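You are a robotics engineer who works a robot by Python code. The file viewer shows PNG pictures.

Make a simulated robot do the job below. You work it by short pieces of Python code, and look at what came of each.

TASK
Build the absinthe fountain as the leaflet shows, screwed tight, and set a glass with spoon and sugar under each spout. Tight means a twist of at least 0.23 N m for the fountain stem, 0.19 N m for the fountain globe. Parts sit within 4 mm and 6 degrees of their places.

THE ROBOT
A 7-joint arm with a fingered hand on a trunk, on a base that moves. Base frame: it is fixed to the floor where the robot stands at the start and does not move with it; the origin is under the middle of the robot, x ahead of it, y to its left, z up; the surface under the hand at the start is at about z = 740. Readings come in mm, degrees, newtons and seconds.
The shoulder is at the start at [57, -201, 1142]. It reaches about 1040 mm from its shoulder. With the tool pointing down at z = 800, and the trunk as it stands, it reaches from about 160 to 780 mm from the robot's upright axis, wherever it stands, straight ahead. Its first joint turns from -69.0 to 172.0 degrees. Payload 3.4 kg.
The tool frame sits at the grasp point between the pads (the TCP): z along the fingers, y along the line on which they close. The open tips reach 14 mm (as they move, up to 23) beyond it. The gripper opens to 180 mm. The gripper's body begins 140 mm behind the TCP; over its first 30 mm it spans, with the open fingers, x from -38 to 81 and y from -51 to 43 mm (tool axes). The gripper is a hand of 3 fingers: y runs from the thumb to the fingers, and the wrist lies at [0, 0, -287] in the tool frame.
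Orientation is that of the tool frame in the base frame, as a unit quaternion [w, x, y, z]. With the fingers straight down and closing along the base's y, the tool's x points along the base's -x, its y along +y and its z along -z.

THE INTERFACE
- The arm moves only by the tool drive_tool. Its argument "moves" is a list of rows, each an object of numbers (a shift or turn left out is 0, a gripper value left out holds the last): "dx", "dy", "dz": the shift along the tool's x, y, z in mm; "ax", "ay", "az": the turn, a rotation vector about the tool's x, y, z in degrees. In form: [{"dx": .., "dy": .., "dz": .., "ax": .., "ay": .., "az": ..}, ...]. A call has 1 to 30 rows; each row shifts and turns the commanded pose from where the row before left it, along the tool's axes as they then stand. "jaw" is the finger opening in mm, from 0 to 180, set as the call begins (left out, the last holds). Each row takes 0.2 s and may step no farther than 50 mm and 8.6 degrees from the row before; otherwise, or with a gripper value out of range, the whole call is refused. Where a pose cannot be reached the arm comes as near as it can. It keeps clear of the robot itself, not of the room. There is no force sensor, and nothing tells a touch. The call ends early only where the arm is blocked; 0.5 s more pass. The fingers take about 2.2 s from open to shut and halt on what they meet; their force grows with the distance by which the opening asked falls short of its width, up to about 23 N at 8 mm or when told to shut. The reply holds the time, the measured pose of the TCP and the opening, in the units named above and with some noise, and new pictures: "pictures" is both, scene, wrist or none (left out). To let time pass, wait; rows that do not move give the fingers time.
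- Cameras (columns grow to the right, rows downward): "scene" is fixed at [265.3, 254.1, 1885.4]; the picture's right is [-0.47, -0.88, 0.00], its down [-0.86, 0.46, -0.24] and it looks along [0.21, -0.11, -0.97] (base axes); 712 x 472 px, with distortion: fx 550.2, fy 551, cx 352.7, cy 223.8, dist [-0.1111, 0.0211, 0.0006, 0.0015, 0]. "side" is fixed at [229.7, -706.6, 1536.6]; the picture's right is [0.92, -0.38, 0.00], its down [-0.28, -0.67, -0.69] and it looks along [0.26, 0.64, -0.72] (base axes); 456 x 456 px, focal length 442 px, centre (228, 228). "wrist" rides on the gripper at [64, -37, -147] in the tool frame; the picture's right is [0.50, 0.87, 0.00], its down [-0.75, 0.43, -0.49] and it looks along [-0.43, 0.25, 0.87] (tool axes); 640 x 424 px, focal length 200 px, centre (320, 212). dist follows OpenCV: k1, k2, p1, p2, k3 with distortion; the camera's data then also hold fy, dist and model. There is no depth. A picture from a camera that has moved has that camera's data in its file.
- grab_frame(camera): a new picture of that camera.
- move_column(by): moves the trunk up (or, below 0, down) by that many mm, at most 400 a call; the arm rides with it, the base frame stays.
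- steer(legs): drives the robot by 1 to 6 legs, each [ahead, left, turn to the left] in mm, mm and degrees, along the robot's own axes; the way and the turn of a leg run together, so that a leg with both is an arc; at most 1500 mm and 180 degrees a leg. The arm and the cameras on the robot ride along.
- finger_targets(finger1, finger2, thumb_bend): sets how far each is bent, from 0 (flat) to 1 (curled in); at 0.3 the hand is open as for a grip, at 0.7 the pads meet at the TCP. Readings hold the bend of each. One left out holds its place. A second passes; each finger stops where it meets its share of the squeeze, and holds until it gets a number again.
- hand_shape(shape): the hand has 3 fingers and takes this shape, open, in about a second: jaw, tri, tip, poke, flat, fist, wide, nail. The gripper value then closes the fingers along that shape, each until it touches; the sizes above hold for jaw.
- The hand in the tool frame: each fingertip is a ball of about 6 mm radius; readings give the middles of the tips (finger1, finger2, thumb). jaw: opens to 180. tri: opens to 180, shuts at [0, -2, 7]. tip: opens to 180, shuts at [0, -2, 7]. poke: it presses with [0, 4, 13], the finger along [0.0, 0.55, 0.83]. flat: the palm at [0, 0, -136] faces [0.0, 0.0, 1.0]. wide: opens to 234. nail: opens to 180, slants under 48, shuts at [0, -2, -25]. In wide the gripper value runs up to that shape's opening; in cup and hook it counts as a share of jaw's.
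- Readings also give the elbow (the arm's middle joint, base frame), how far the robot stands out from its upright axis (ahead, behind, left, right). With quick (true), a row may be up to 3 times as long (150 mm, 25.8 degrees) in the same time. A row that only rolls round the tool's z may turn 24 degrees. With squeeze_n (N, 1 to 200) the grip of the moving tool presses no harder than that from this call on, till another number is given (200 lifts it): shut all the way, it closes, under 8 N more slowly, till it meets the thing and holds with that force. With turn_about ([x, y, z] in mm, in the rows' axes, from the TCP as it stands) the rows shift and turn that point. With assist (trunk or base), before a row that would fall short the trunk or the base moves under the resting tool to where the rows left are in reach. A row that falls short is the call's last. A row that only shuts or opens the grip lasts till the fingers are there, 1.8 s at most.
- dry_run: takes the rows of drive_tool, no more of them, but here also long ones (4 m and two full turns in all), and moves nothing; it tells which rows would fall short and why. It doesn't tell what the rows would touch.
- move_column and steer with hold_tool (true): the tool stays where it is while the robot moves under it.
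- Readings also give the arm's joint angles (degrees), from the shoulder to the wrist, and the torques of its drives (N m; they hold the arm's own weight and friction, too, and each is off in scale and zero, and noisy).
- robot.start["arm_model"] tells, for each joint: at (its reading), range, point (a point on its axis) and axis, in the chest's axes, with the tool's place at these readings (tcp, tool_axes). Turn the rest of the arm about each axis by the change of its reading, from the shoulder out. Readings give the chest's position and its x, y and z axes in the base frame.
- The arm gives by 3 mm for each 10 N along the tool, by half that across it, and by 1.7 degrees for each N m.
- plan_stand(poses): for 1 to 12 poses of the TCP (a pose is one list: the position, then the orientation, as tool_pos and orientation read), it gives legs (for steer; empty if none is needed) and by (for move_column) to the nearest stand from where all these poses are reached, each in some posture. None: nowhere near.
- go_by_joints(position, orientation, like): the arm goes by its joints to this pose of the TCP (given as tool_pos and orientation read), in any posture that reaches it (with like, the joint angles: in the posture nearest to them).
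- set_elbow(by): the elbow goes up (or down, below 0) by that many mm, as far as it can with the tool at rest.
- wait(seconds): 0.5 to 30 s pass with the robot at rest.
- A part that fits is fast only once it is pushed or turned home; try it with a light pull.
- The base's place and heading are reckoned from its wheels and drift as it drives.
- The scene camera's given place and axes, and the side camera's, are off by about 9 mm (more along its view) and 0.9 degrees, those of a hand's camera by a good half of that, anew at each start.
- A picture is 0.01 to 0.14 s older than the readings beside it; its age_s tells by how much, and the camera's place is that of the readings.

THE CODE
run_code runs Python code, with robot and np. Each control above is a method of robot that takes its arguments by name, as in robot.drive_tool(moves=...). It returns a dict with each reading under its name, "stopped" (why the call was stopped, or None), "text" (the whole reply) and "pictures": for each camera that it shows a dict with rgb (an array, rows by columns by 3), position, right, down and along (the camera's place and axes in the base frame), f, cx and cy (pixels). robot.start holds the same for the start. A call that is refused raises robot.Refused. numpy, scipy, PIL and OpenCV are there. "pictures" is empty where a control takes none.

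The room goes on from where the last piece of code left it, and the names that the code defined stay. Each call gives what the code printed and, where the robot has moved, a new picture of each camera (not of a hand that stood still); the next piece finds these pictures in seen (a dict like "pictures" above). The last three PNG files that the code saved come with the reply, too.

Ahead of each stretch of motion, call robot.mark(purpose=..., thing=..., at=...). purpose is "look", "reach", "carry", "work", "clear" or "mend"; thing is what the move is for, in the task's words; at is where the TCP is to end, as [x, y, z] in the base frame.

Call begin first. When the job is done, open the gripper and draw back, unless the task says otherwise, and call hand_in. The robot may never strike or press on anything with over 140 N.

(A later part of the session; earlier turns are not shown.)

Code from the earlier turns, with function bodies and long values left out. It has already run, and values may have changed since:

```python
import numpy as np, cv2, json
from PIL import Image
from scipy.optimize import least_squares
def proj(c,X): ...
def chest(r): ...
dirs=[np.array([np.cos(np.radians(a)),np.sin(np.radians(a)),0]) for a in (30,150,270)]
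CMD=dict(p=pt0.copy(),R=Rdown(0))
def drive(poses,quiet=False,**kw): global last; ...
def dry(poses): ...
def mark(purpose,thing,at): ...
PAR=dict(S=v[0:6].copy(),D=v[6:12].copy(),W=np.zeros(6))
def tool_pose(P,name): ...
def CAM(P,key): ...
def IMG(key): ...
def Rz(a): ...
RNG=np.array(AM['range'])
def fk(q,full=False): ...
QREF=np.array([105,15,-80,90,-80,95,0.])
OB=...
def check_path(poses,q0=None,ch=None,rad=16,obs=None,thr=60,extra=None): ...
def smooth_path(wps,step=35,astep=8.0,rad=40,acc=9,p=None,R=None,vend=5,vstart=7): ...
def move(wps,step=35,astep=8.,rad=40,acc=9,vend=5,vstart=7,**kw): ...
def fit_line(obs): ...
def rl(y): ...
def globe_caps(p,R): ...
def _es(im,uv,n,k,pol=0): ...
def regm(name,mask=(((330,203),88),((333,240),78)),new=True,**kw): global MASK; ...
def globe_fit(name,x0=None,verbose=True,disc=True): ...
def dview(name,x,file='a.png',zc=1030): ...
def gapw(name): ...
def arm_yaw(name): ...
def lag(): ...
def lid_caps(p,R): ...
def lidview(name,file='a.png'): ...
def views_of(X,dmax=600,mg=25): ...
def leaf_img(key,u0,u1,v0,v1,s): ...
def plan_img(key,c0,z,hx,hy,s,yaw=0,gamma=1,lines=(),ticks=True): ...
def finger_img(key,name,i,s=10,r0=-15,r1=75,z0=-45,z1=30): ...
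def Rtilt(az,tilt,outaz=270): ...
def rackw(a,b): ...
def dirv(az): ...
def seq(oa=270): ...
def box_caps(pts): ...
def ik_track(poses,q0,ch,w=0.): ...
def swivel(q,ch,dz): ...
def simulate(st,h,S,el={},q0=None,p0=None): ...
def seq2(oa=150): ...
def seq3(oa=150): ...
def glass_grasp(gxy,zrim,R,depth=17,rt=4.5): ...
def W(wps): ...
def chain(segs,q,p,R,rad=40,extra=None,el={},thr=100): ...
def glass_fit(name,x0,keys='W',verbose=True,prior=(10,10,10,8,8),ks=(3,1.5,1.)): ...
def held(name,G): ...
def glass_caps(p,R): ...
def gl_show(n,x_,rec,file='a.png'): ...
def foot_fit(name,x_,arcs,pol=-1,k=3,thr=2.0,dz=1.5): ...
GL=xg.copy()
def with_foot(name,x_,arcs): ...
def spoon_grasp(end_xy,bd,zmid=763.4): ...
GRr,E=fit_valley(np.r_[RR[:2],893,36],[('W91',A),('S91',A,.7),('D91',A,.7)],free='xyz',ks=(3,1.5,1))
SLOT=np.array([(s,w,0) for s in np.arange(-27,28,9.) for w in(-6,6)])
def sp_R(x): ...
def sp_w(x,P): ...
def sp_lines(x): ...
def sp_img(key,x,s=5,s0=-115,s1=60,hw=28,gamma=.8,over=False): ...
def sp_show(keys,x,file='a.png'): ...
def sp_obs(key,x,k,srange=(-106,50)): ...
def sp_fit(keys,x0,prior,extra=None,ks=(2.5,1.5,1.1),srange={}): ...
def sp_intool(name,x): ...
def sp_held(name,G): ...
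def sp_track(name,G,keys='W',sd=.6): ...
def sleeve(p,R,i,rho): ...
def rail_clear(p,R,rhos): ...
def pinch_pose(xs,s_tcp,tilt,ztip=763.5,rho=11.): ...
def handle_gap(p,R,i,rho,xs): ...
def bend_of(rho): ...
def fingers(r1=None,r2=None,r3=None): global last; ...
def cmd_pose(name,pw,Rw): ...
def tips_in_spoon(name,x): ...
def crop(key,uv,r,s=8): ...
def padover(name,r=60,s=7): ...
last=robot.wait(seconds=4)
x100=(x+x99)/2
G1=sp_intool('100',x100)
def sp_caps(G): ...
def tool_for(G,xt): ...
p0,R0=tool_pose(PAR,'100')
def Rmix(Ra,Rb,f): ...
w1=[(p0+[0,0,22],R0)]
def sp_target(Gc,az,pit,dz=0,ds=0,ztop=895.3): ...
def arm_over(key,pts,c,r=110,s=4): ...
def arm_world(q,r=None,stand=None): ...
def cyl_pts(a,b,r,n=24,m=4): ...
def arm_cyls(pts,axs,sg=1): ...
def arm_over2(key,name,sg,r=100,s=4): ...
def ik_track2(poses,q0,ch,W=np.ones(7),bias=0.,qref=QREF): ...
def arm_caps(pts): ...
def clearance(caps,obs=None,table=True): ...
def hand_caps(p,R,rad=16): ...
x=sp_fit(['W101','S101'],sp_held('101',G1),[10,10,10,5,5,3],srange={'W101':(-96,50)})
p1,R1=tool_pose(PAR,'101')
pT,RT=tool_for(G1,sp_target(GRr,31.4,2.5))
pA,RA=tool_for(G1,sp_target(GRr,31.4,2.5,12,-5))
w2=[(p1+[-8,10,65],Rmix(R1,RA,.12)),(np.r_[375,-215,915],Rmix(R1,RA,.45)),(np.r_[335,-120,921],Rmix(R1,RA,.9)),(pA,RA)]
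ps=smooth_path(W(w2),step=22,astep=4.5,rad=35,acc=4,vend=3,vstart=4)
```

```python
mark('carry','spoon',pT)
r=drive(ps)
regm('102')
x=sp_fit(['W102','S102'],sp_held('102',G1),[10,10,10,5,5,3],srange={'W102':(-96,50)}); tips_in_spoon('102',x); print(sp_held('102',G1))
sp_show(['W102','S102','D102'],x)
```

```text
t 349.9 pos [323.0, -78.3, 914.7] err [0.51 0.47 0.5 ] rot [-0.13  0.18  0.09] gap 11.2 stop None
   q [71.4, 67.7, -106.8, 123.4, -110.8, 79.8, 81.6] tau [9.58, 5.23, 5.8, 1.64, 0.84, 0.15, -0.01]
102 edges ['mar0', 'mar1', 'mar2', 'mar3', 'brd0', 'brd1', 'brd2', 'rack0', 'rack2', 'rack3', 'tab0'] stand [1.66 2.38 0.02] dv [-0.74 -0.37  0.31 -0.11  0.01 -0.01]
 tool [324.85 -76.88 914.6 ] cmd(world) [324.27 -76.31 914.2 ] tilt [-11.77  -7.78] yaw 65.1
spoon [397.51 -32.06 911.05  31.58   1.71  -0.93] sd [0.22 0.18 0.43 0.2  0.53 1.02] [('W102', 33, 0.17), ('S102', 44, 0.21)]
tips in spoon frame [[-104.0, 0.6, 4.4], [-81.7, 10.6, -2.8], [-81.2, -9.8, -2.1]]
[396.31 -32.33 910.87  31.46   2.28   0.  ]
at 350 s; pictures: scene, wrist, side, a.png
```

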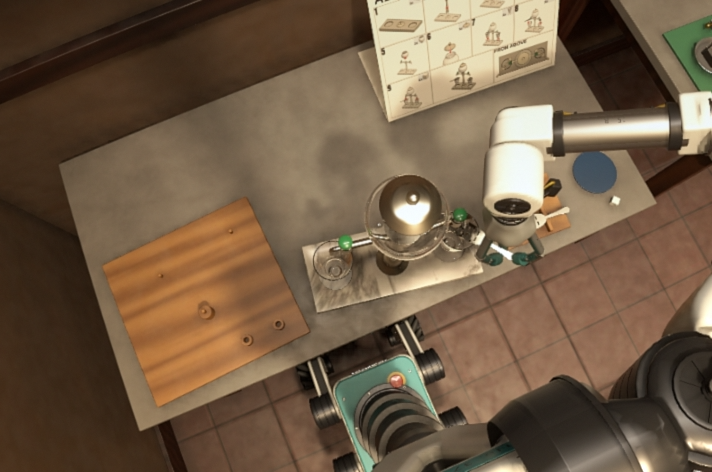

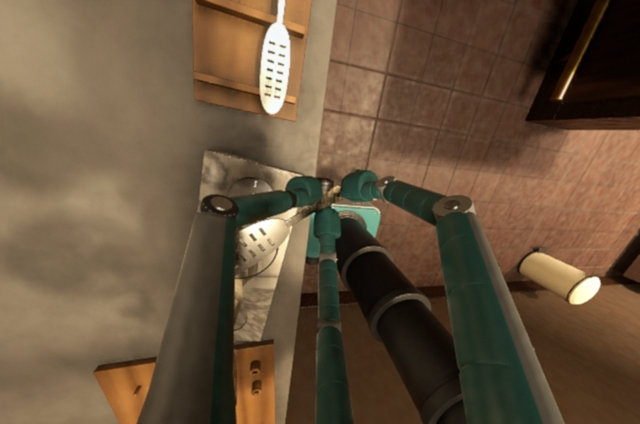

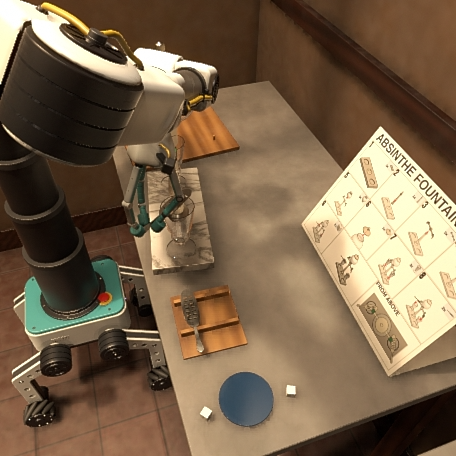

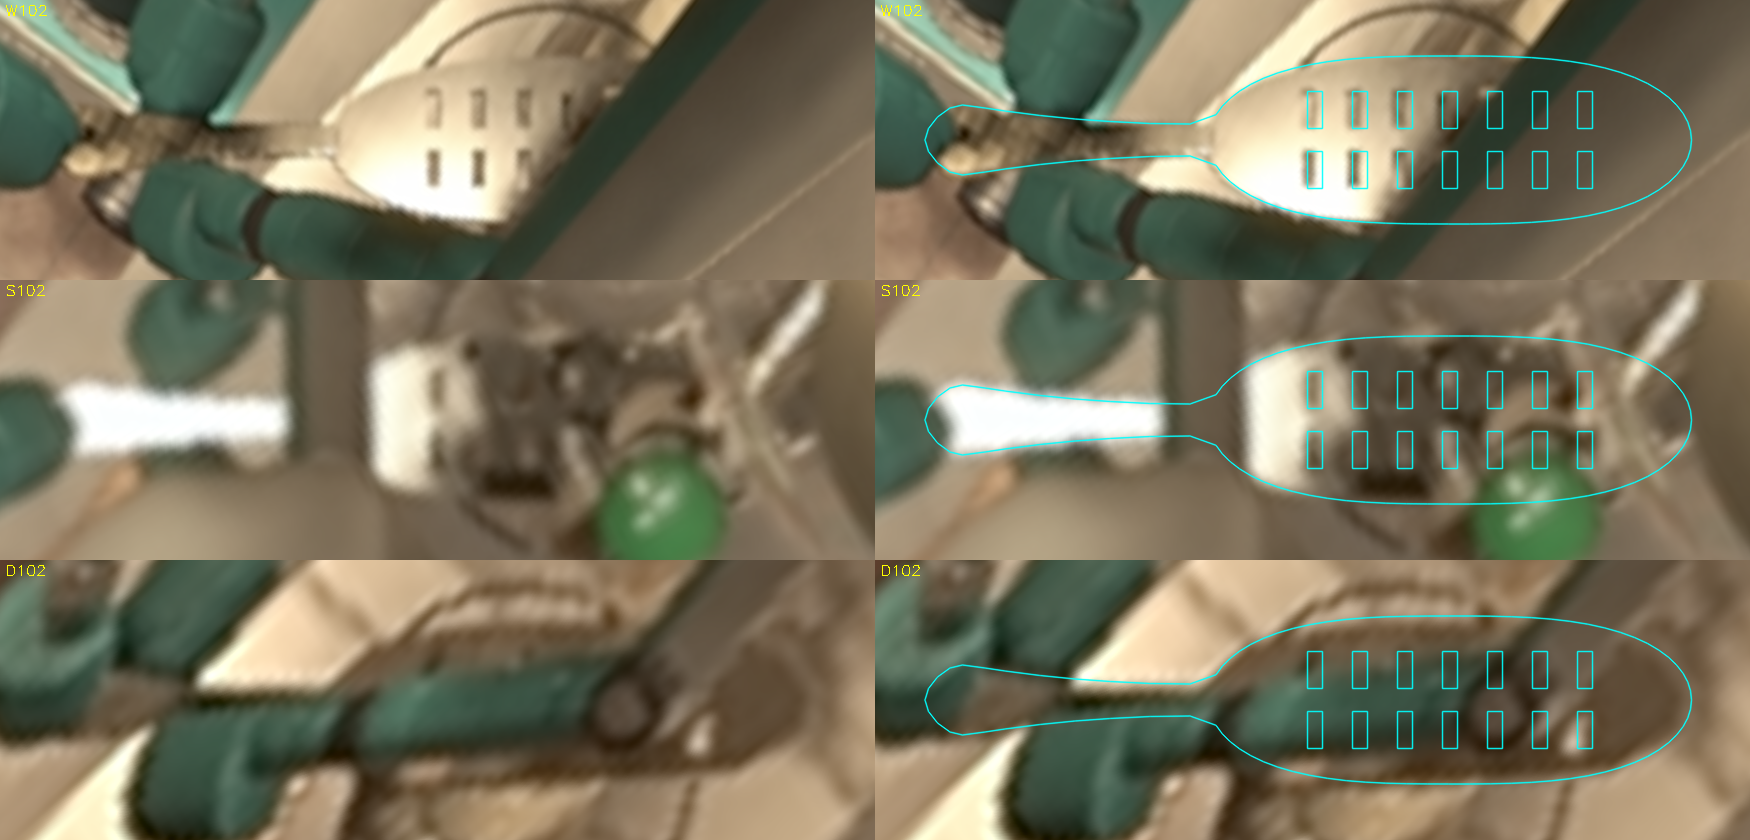

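```python
xh=sp_held('102',G1)
def over(key,lines,c,r,s,cols=None):
    C=CAM(PAR,key); uv=tuple(int(a) for a in (proj(C,np.array(c,float)[None])[0] if len(c)==3 else c)); im=crop(key,uv,r,s).copy(); im2=im.copy()
    for i,L in enumerate(lines): cv2.polylines(im2,[np.round(((proj(C,L)-np.array(uv)+r+.5)*s-.5)*16).astype(np.int32)],False,(cols[i] if cols else (0,255,255)),1,cv2.LINE_AA,4)
    return np.hstack([im,im2])
def rim(Gc,r=36.): 
    t=np.linspace(0,2*np.pi,73); return np.c_[Gc[0]+r*np.cos(t),Gc[1]+r*np.sin(t),Gc[2]+0*t]
Image.fromarray(np.vstack([over('W102',sp_lines(xh)+[rim(GRr)],(275,232),54,8),over('S102',sp_lines(xh)+[rim(GRr)],(478,232),54,8)])).save('a.png')
xg,_=glass_fit('102',np.r_[GRr[:2],GRr[2]-135.15,0,0],keys='W',prior=(3,3,.3,.05,.05))
xg,_=glass_fit('102',np.r_[GRr[:2],GRr[2]-135.15,0,0],keys='S',prior=(3,3,.3,.05,.05))
```

```text
glass [400.08 -29.1  757.72   0.     0.  ] sd [0.15 0.27 0.3  0.05 0.05] [('W102', 32, 0.12)] rim [400.09 -29.1  892.87] 
  in tool foot [-106.48  -65.44  130.12] axis [ 0.21  0.13 -0.97]
glass [400.28 -29.7  757.74   0.    -0.  ] sd [0.29 0.32 0.3  0.05 0.05] [('S102', 47, 0.12)] rim [400.29 -29.71 892.89] 
  in tool foot [-106.03  -65.88  130.14] axis [ 0.21  0.13 -0.97]
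at 350 s; pictures: a.png
```

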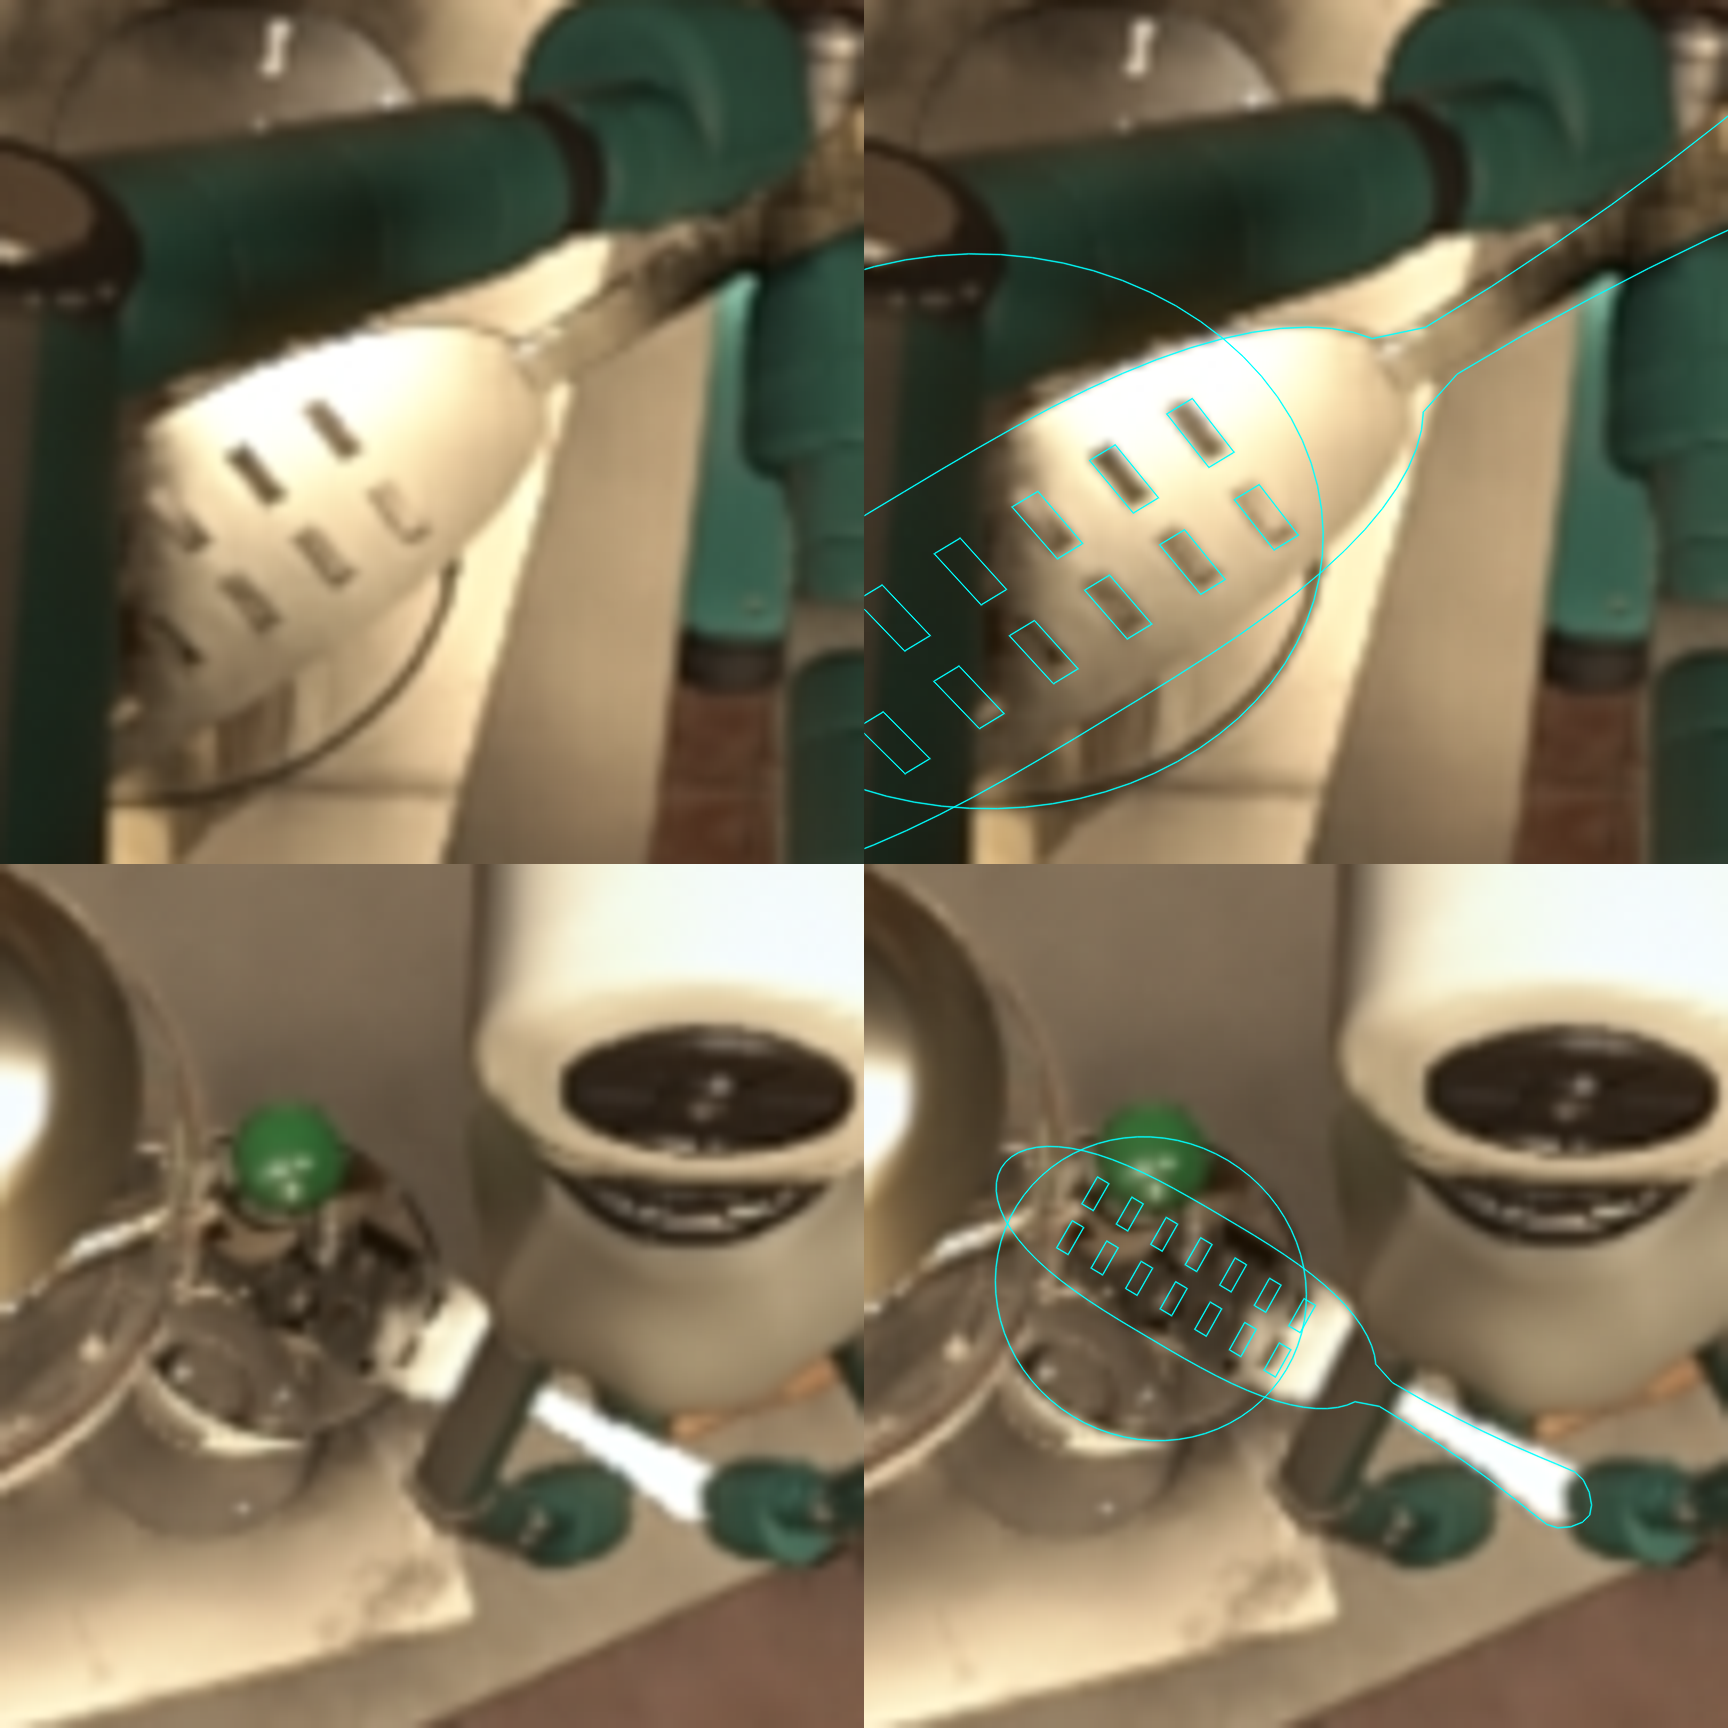

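```python
xt=sp_target(np.r_[400.1,-29.15],31.0,2.2,0,-.7); pT,RT=tool_for(G1,xt); pc,Rc=cmd_pose('102',pT,RT)
print(pT,pc-CMD['p'])
mid=CMD['p']+(pc-CMD['p'])*[1,1,.55]
mark('carry','spoon',pT)
r=move([(mid,Rc),(pc,Rc)],step=4,astep=1.5,rad=3,acc=1.5,vend=1.2,vstart=2.5)
regm('103'); xh=sp_held('103',G1); print('held',xh,'target',xt)
Image.fromarray(np.vstack([over('W103',sp_lines(xh)+[rim(GRr)],(275,232),54,8),over('S103',sp_lines(xh)+[rim(GRr)],(478,232),54,8)])).save('a.png')
```

```text
[327.64 -73.51 902.22] [  2.79   3.37 -12.37]
t 351.2 pos [325.6, -74.9, 904.2] err [0.32 0.5  2.37] rot [0.06 0.21 0.12] gap 11.2 stop None
   q [70.1, 66.3, -106.9, 121.9, -111.4, 78.8, 82.3] tau [9.83, 5.11, 5.33, 2.36, 0.71, 0.22, 0.18]
103 edges ['mar0', 'mar1', 'mar2', 'mar3', 'brd0', 'brd1', 'brd2', 'rack0', 'rack2', 'rack3', 'tab0'] stand [1.63 2.39 0.02] dv [-0.64  0.24 -0.81 -0.1   0.09 -0.01]
 tool [326.97 -73.22 903.1 ] cmd(world) [327.03 -72.93 901.83] tilt [-11.96  -7.64] yaw 64.7
held [398.78 -29.25 899.24  30.99   2.18   0.1 ] target [399.45 -29.54 898.39  31.     2.2    0.  ]
at 351 s; pictures: scene, wrist, side, a.png
```

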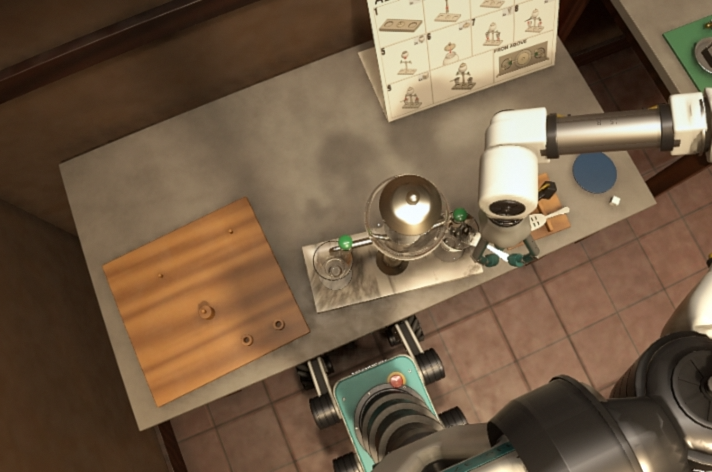

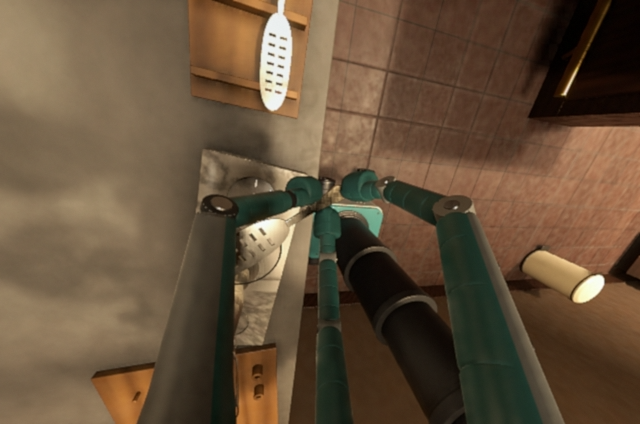

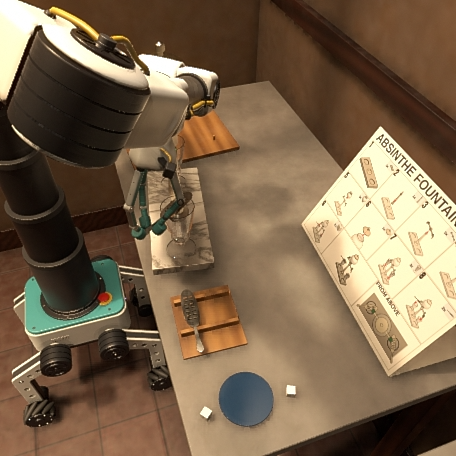

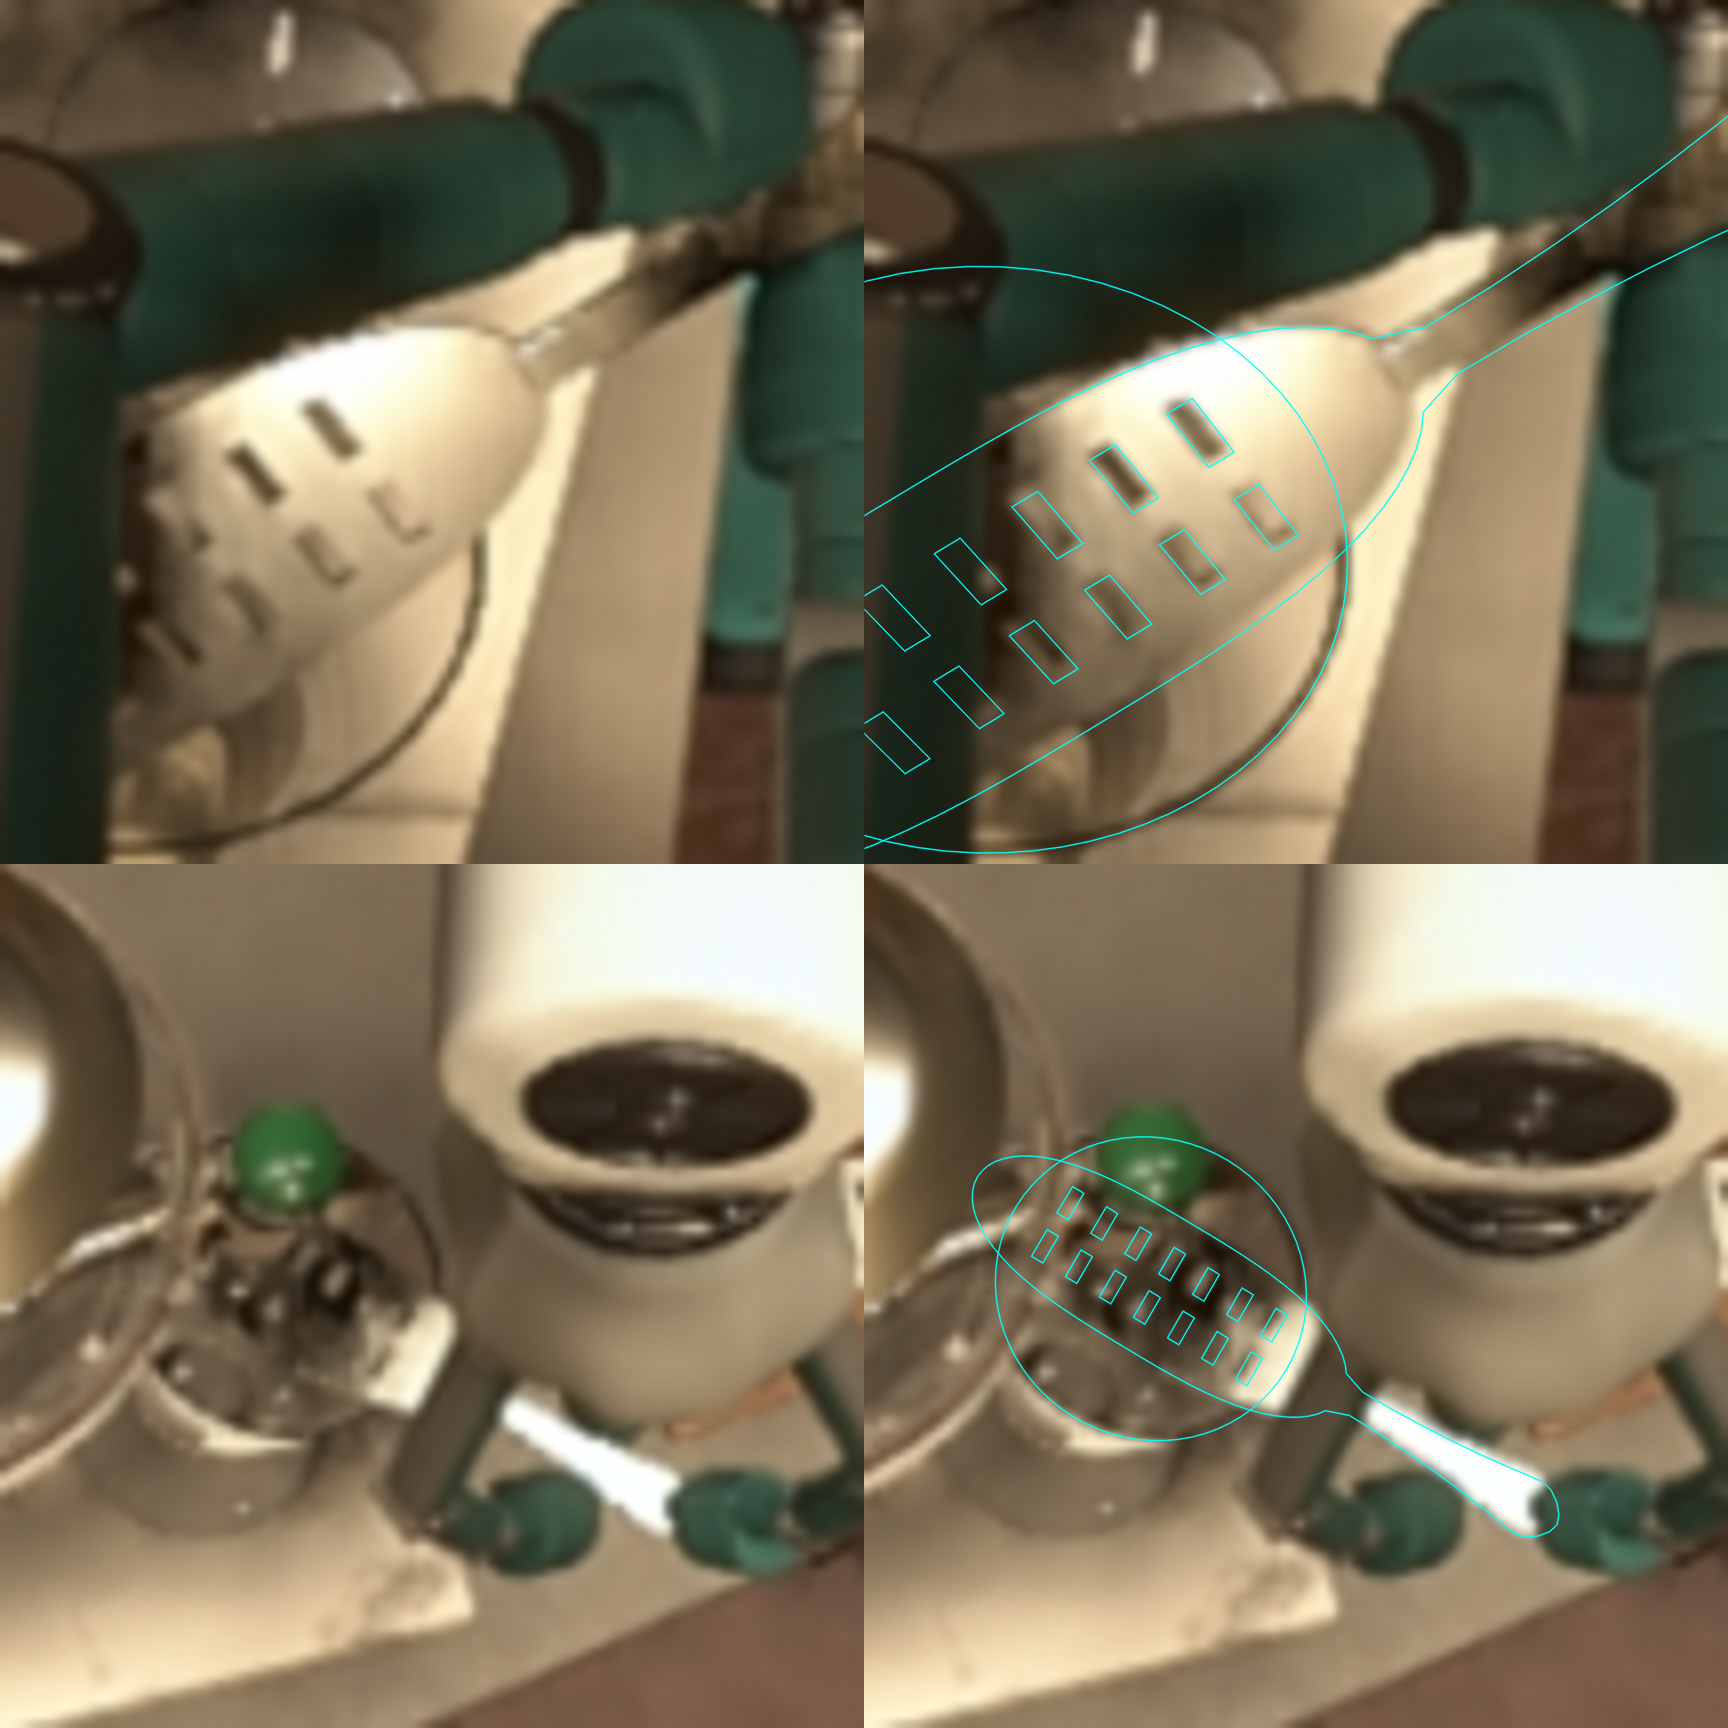

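```python
mark('carry','spoon',tool_pose(PAR,'103')[0])
r=fingers(27,None,None)
regm('104')
def slot_pts(key,x,k=2.):
    """dark or bright slot centres by template"""
    return None
x0=np.r_[xh[:2],895.6,xh[3],-.3,0]
x=sp_fit(['W104'],x0,[5,5,.7,5,1,.5],srange={'W104':(-96,50)})
Image.fromarray(np.vstack([over('W104',sp_lines(x)+[rim(GRr)],(275,232),54,8),over('S104',sp_lines(x)+[rim(GRr)],(478,232),54,8)])).save('a.png')
```

```text
tips [[23.1, 14.7, 6.9], [-9.9, 6.6, 8.2], [-0.3, -11.2, 7.7]] rho [27.4 11.9 11.2] bend [0.61, 0.68, 0.68] None pos [325.6, -74.9, 904.3]
104 edges ['mar0', 'mar1', 'mar2', 'mar3', 'brd0', 'brd1', 'brd2', 'rack0', 'rack2', 'rack3', 'tab0'] stand [1.6  2.4  0.02] dv [-0.76  0.19 -0.94 -0.11  0.06 -0.01]
 tool [326.81 -73.28 903.06] cmd(world) [327.   -72.92 901.83] tilt [-11.88  -7.62] yaw 64.6
spoon [397.6  -28.02 895.75  32.13  -0.27   0.12] sd [0.35 0.37 0.7  0.45 0.94 0.51] [('W104', 29, 0.22)]
at 352 s; pictures: scene, wrist, side, a.png
```

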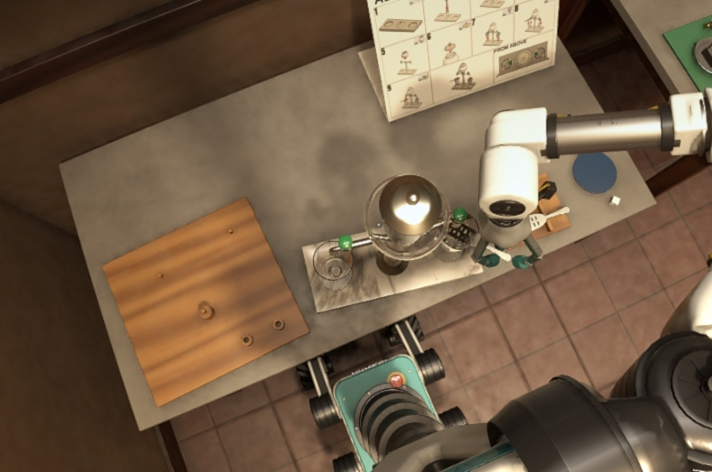

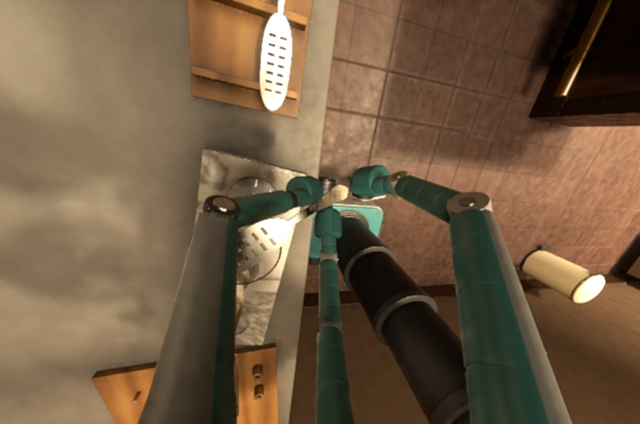

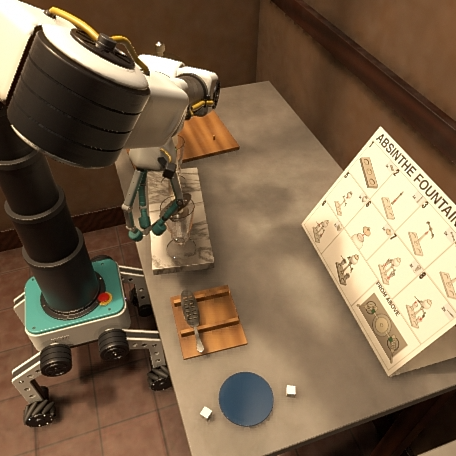

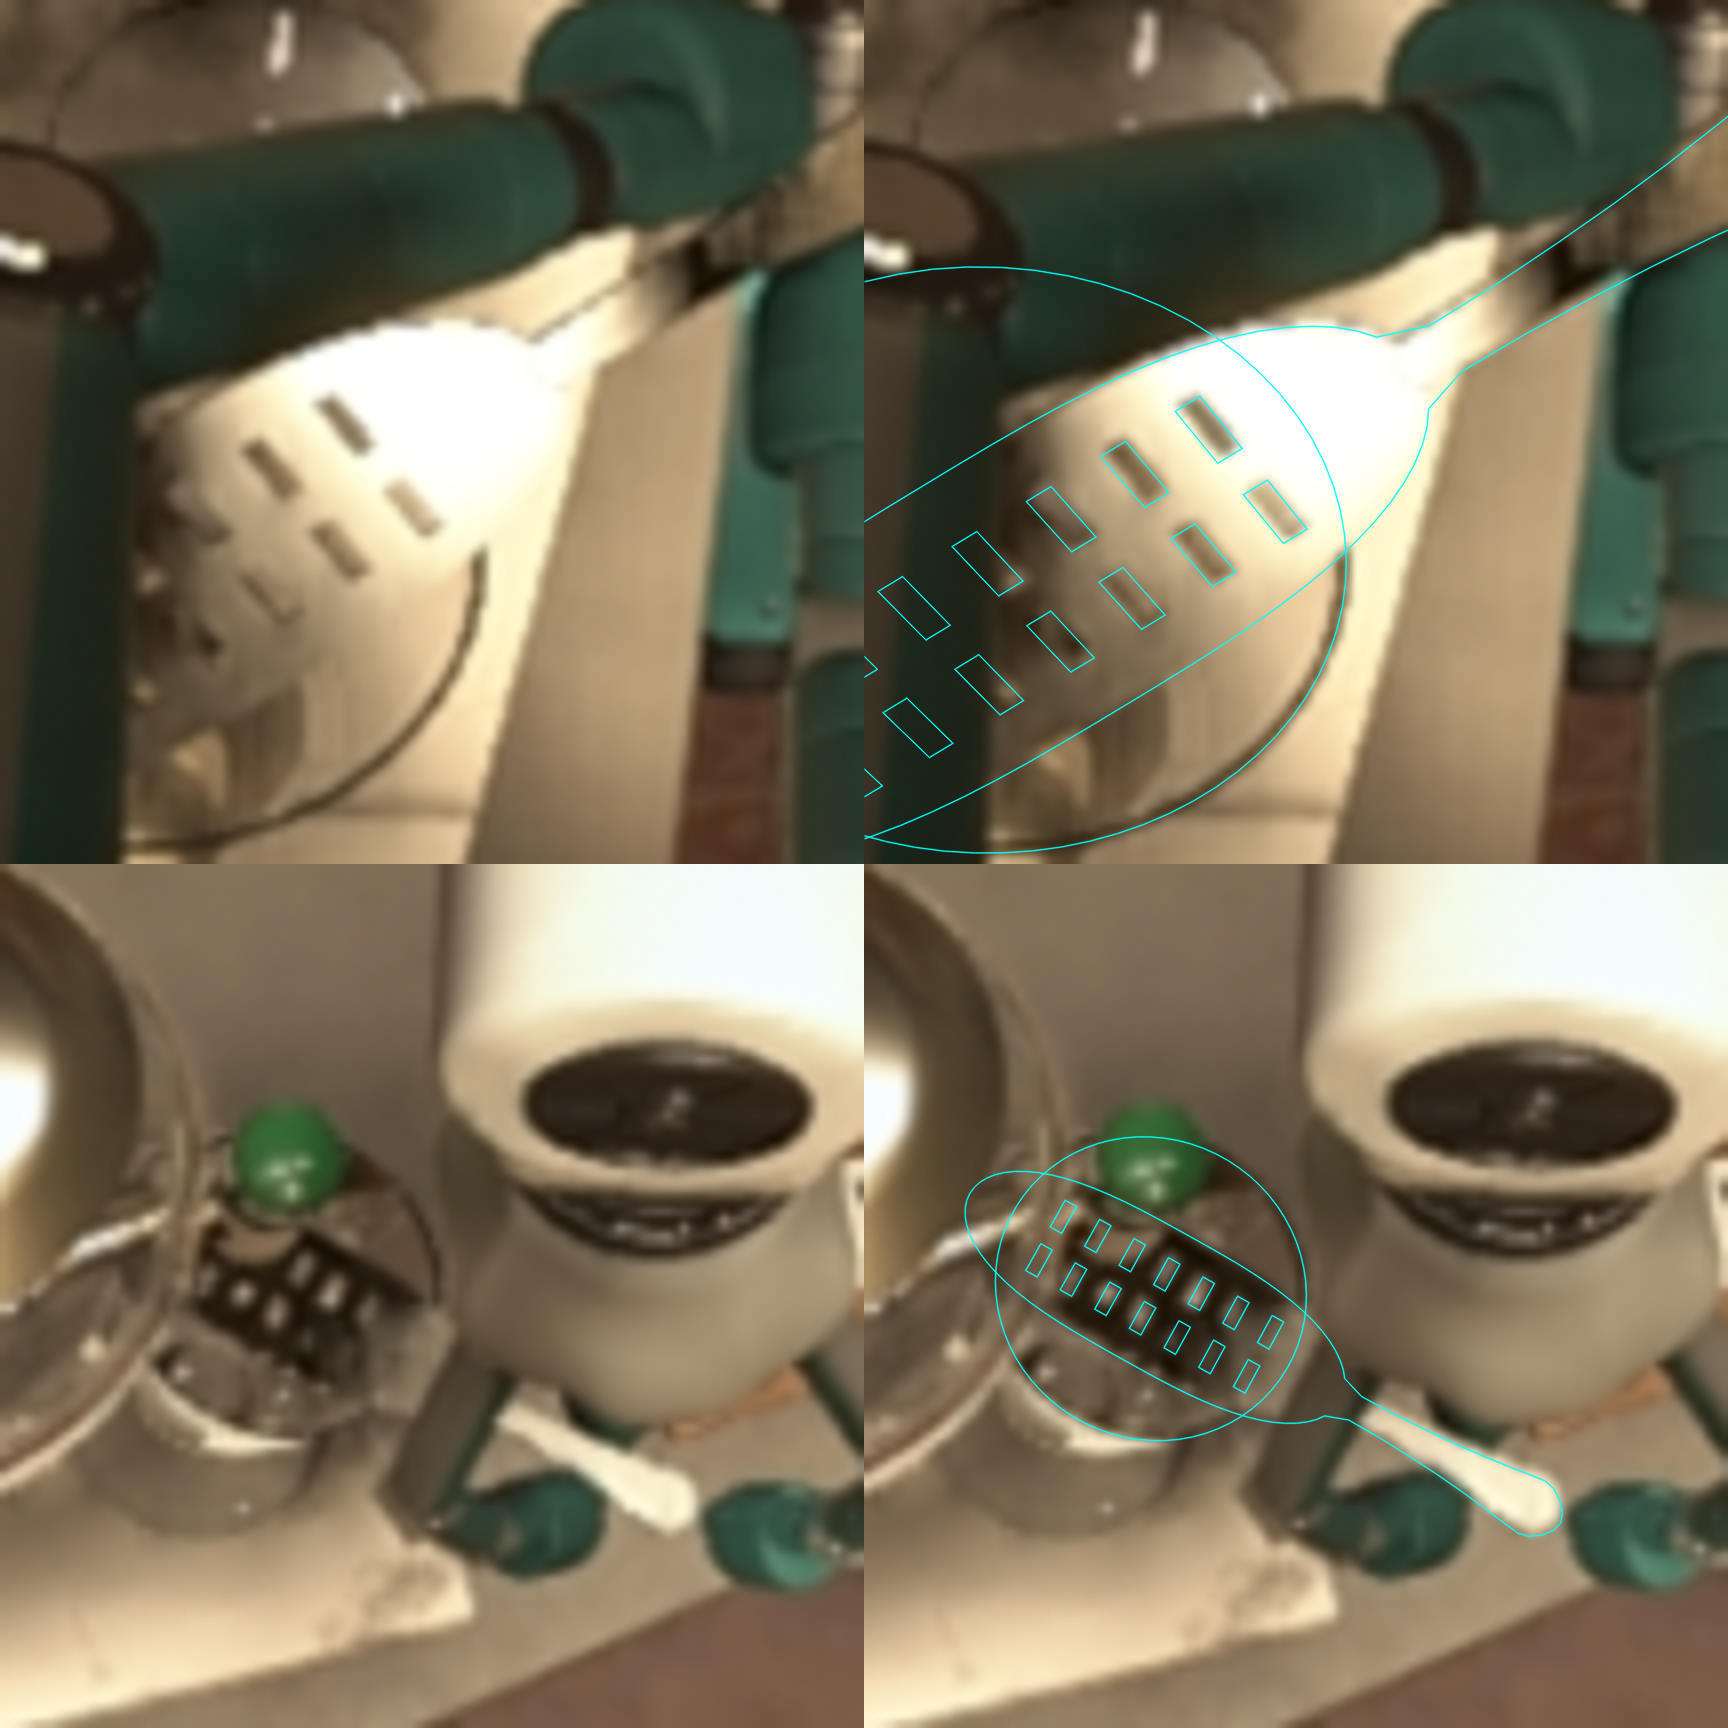

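```python
def over(key,lines,c,r,s,cols=None):
    C=CAM(PAR,key); uv=tuple(int(a) for a in (proj(C,np.array(c,float)[None])[0] if len(c)==3 else c)); im=crop(key,uv,r,s).copy(); im2=im.copy()
    for i,L in enumerate(lines): cv2.polylines(im2,[np.round(((proj(C,L)-np.array(uv)+r)*s-.5)*16).astype(np.int32)],False,(cols[i] if cols else (0,255,255)),1,cv2.LINE_AA,4)
    return np.hstack([im,im2])
print(np.array(SLOT))
from scipy.ndimage import map_coordinates, gaussian_filter
def slot_off(key,x,verbose=True):
    """offset (along, across) of each slot in the spoon frame, by correlation with a blurred template"""
    C=CAM(PAR,key); im=IMG(key)['f32'].mean(2); out=[]
    gs,gy=np.meshgrid(np.arange(-4,4.01,.25),np.arange(-5.75,5.76,.25),indexing='ij')
    px=np.linalg.norm(np.diff(proj(C,sp_w(x,[[0,0,0],[1,0,0]])),axis=0)); from scipy.special import erf
    sg=.65/px; box=lambda t,h:(erf((t+h)/sg/1.414)-erf((t-h)/sg/1.414))/2
    for c in np.array(SLOT):
        uv=proj(C,sp_w(x,c+np.c_[gs.ravel(),gy.ravel(),0*gs.ravel()])); I=map_coordinates(im,[uv[:,1]-.5,uv[:,0]-.5],order=3)
        def f(o):
            A=np.c_[np.ones(I.size),gs.ravel(),gy.ravel(),(box(gs-o[0],1.3)*box(gy-o[1],3.6)).ravel()]; k=np.linalg.lstsq(A,I,rcond=None)[0]; f.k=k; return A@k-I
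        s=least_squares(f,[0,0],bounds=([-2.2,-2.2],[2.2,2.2])); e=f(s.x).std(); out.append(np.r_[c[:2],s.x,abs(f.k[3])/e])
    out=np.array(out); g=out[out[:,4]>8]
    if verbose: print(key,'slots',len(g),'mean offset (along, across)',np.round(np.median(g[:,2:4],0),2) if len(g) else None,'at s',g[:,0].mean() if len(g) else None,np.round(g[:,[0,2,3]],1).tolist())
    return g
xr=np.r_[x[:2],895.5,x[3],-.4,0]
for k in ('W104','S104'): slot_off(k,xr)
slot_off('W103',xh); slot_off('W100',x100); slot_off('S100',x100)
def rel(x,Gc,az): d=x[:2]-Gc[:2]; print('off the place: along %.1f across %.1f yaw %.1f'%(d@dirv(az)[:2],d@dirv(az+90)[:2],x[3]-az))
rel(xr,np.array([400.1,-29.15]),31.4)
```

```text
[[-27.  -6.   0.]
 [-27.   6.   0.]
 [-18.  -6.   0.]
 [-18.   6.   0.]
 [ -9.  -6.   0.]
 [ -9.   6.   0.]
 [  0.  -6.   0.]
 [  0.   6.   0.]
 [  9.  -6.   0.]
 [  9.   6.   0.]
 [ 18.  -6.   0.]
 [ 18.   6.   0.]
 [ 27.  -6.   0.]
 [ 27.   6.   0.]]
W104 slots 4 mean offset (along, across) [-0.32  0.3 ] at s -22.5 [[-27.0, -0.4, 0.3], [-27.0, -0.3, 0.7], [-18.0, -0.4, 0.3], [-18.0, -0.2, 0.3]]
S104 slots 5 mean offset (along, across) [-0.25 -0.44] at s -3.6 [[-18.0, -0.2, 0.0], [-9.0, -0.2, 0.8], [0.0, -0.6, -0.5], [0.0, -0.3, -0.4], [9.0, -0.6, -0.6]]
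W103 slots 2 mean offset (along, across) [ 0.08 -0.02] at s -22.5 [[-27.0, 0.1, -0.0], [-18.0, 0.0, -0.0]]
W100 slots 3 mean offset (along, across) [ 0.16 -0.02] at s -24.0 [[-27.0, 0.2, 0.1], [-27.0, 0.2, -0.0], [-18.0, 0.2, -0.0]]
S100 slots 10 mean offset (along, across) [0.06 0.29] at s -7.2 [[-27.0, -0.3, 0.5], [-27.0, 0.0, -0.3], [-18.0, -0.5, 0.5], [-18.0, 0.2, 0.1], [-9.0, -0.1, 2.2], [-9.0, 0.1, 0.0], [0.0, -0.4, 1.4], [0.0, 0.1, -0.3], [9.0, 0.5, 0.9], [27.0, 0.4, -2.1]]
off the place: along -1.6 across 2.3 yaw 0.7
at 352 s; pictures: none, as the robot has not moved
```

```python
p4,R4=tool_pose(PAR,'104')
pn=p4+1.3*dirv(31.4)-1.5*dirv(121.4)+[0,0,-.4]; Rn=Rz(-.7)@R4
pc,Rc=cmd_pose('104',pn,Rn)
mark('carry','spoon',pn)
r=move([(pc,Rc)],step=1,astep=.5,acc=.5,vend=.7,vstart=.7)
regm('105')
def sp_slots(keys,x,n=2):
    x=np.array(x,float)
    for i in range(n):
        gs=[slot_off(k,x,i==n-1) for k in keys]; o=np.mean([np.median(g[:,2:4],0) for g in gs if len(g)],0); x[:2]+=o[0]*dirv(x[3])[:2]+o[1]*dirv(x[3]+90)[:2]
    return x
x=sp_fit(['W105','S105'],xr+[1.5,-1,0,-.5,0,0],[5,5,.3,5,.5,.3],srange={'W105':(-106,50),'S105':(-106,-58)}); x=sp_slots(['W105','S105'],x); print(x); rel(x,np.array([400.1,-29.15]),31.4)
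Image.fromarray(np.vstack([over('W105',sp_lines(x)+[rim(GRr)],(295,225),62,7),over('S105',sp_lines(x)+[rim(GRr)],(478,232),62,7)])).save('a.png')
```

```text
t 353.0 pos [326.3, -76.6, 901.1] err [-0.87 -0.59 -0.33] rot [0.04 0.32 0.24] gap 19.4 stop None
   q [70.0, 66.4, -106.8, 121.4, -111.2, 78.5, 82.2] tau [10.42, 4.48, 5.52, 1.9, 0.95, 0.31, -0.03]
105 edges ['mar0', 'mar1', 'mar2', 'mar3', 'brd0', 'brd1', 'brd2', 'rack0', 'rack2', 'rack3', 'tab0'] stand [1.59 2.39 0.02] dv [-0.37 -0.17  0.56 -0.03 -0.02 -0.03]
 tool [328.25 -74.41 901.77] cmd(world) [328.88 -73.53 901.43] tilt [-12.04  -7.42] yaw 64.1
spoon [398.09 -28.07 895.52  33.47  -0.42  -0.02] sd [0.19 0.17 0.28 0.16 0.27 0.29] [('W105', 37, 0.2), ('S105', 12, 0.09)]
W105 slots 4 mean offset (along, across) [ 0.06 -0.22] at s -22.5 [[-27.0, -0.0, -0.2], [-27.0, 0.1, -0.1], [-18.0, -0.1, -0.2], [-18.0, 0.2, -0.2]]
S105 slots 5 mean offset (along, across) [-0.03 -0.02] at s -1.8 [[-9.0, -0.0, 0.6], [-9.0, -0.0, 0.7], [0.0, 0.0, -0.0], [0.0, -0.1, -0.5], [9.0, -0.2, -0.6]]
[397.63 -28.14 895.52  33.47  -0.42  -0.02]
off the place: along -1.6 across 2.1 yaw 2.1
at 353 s; pictures: scene, wrist, side, a.png
```

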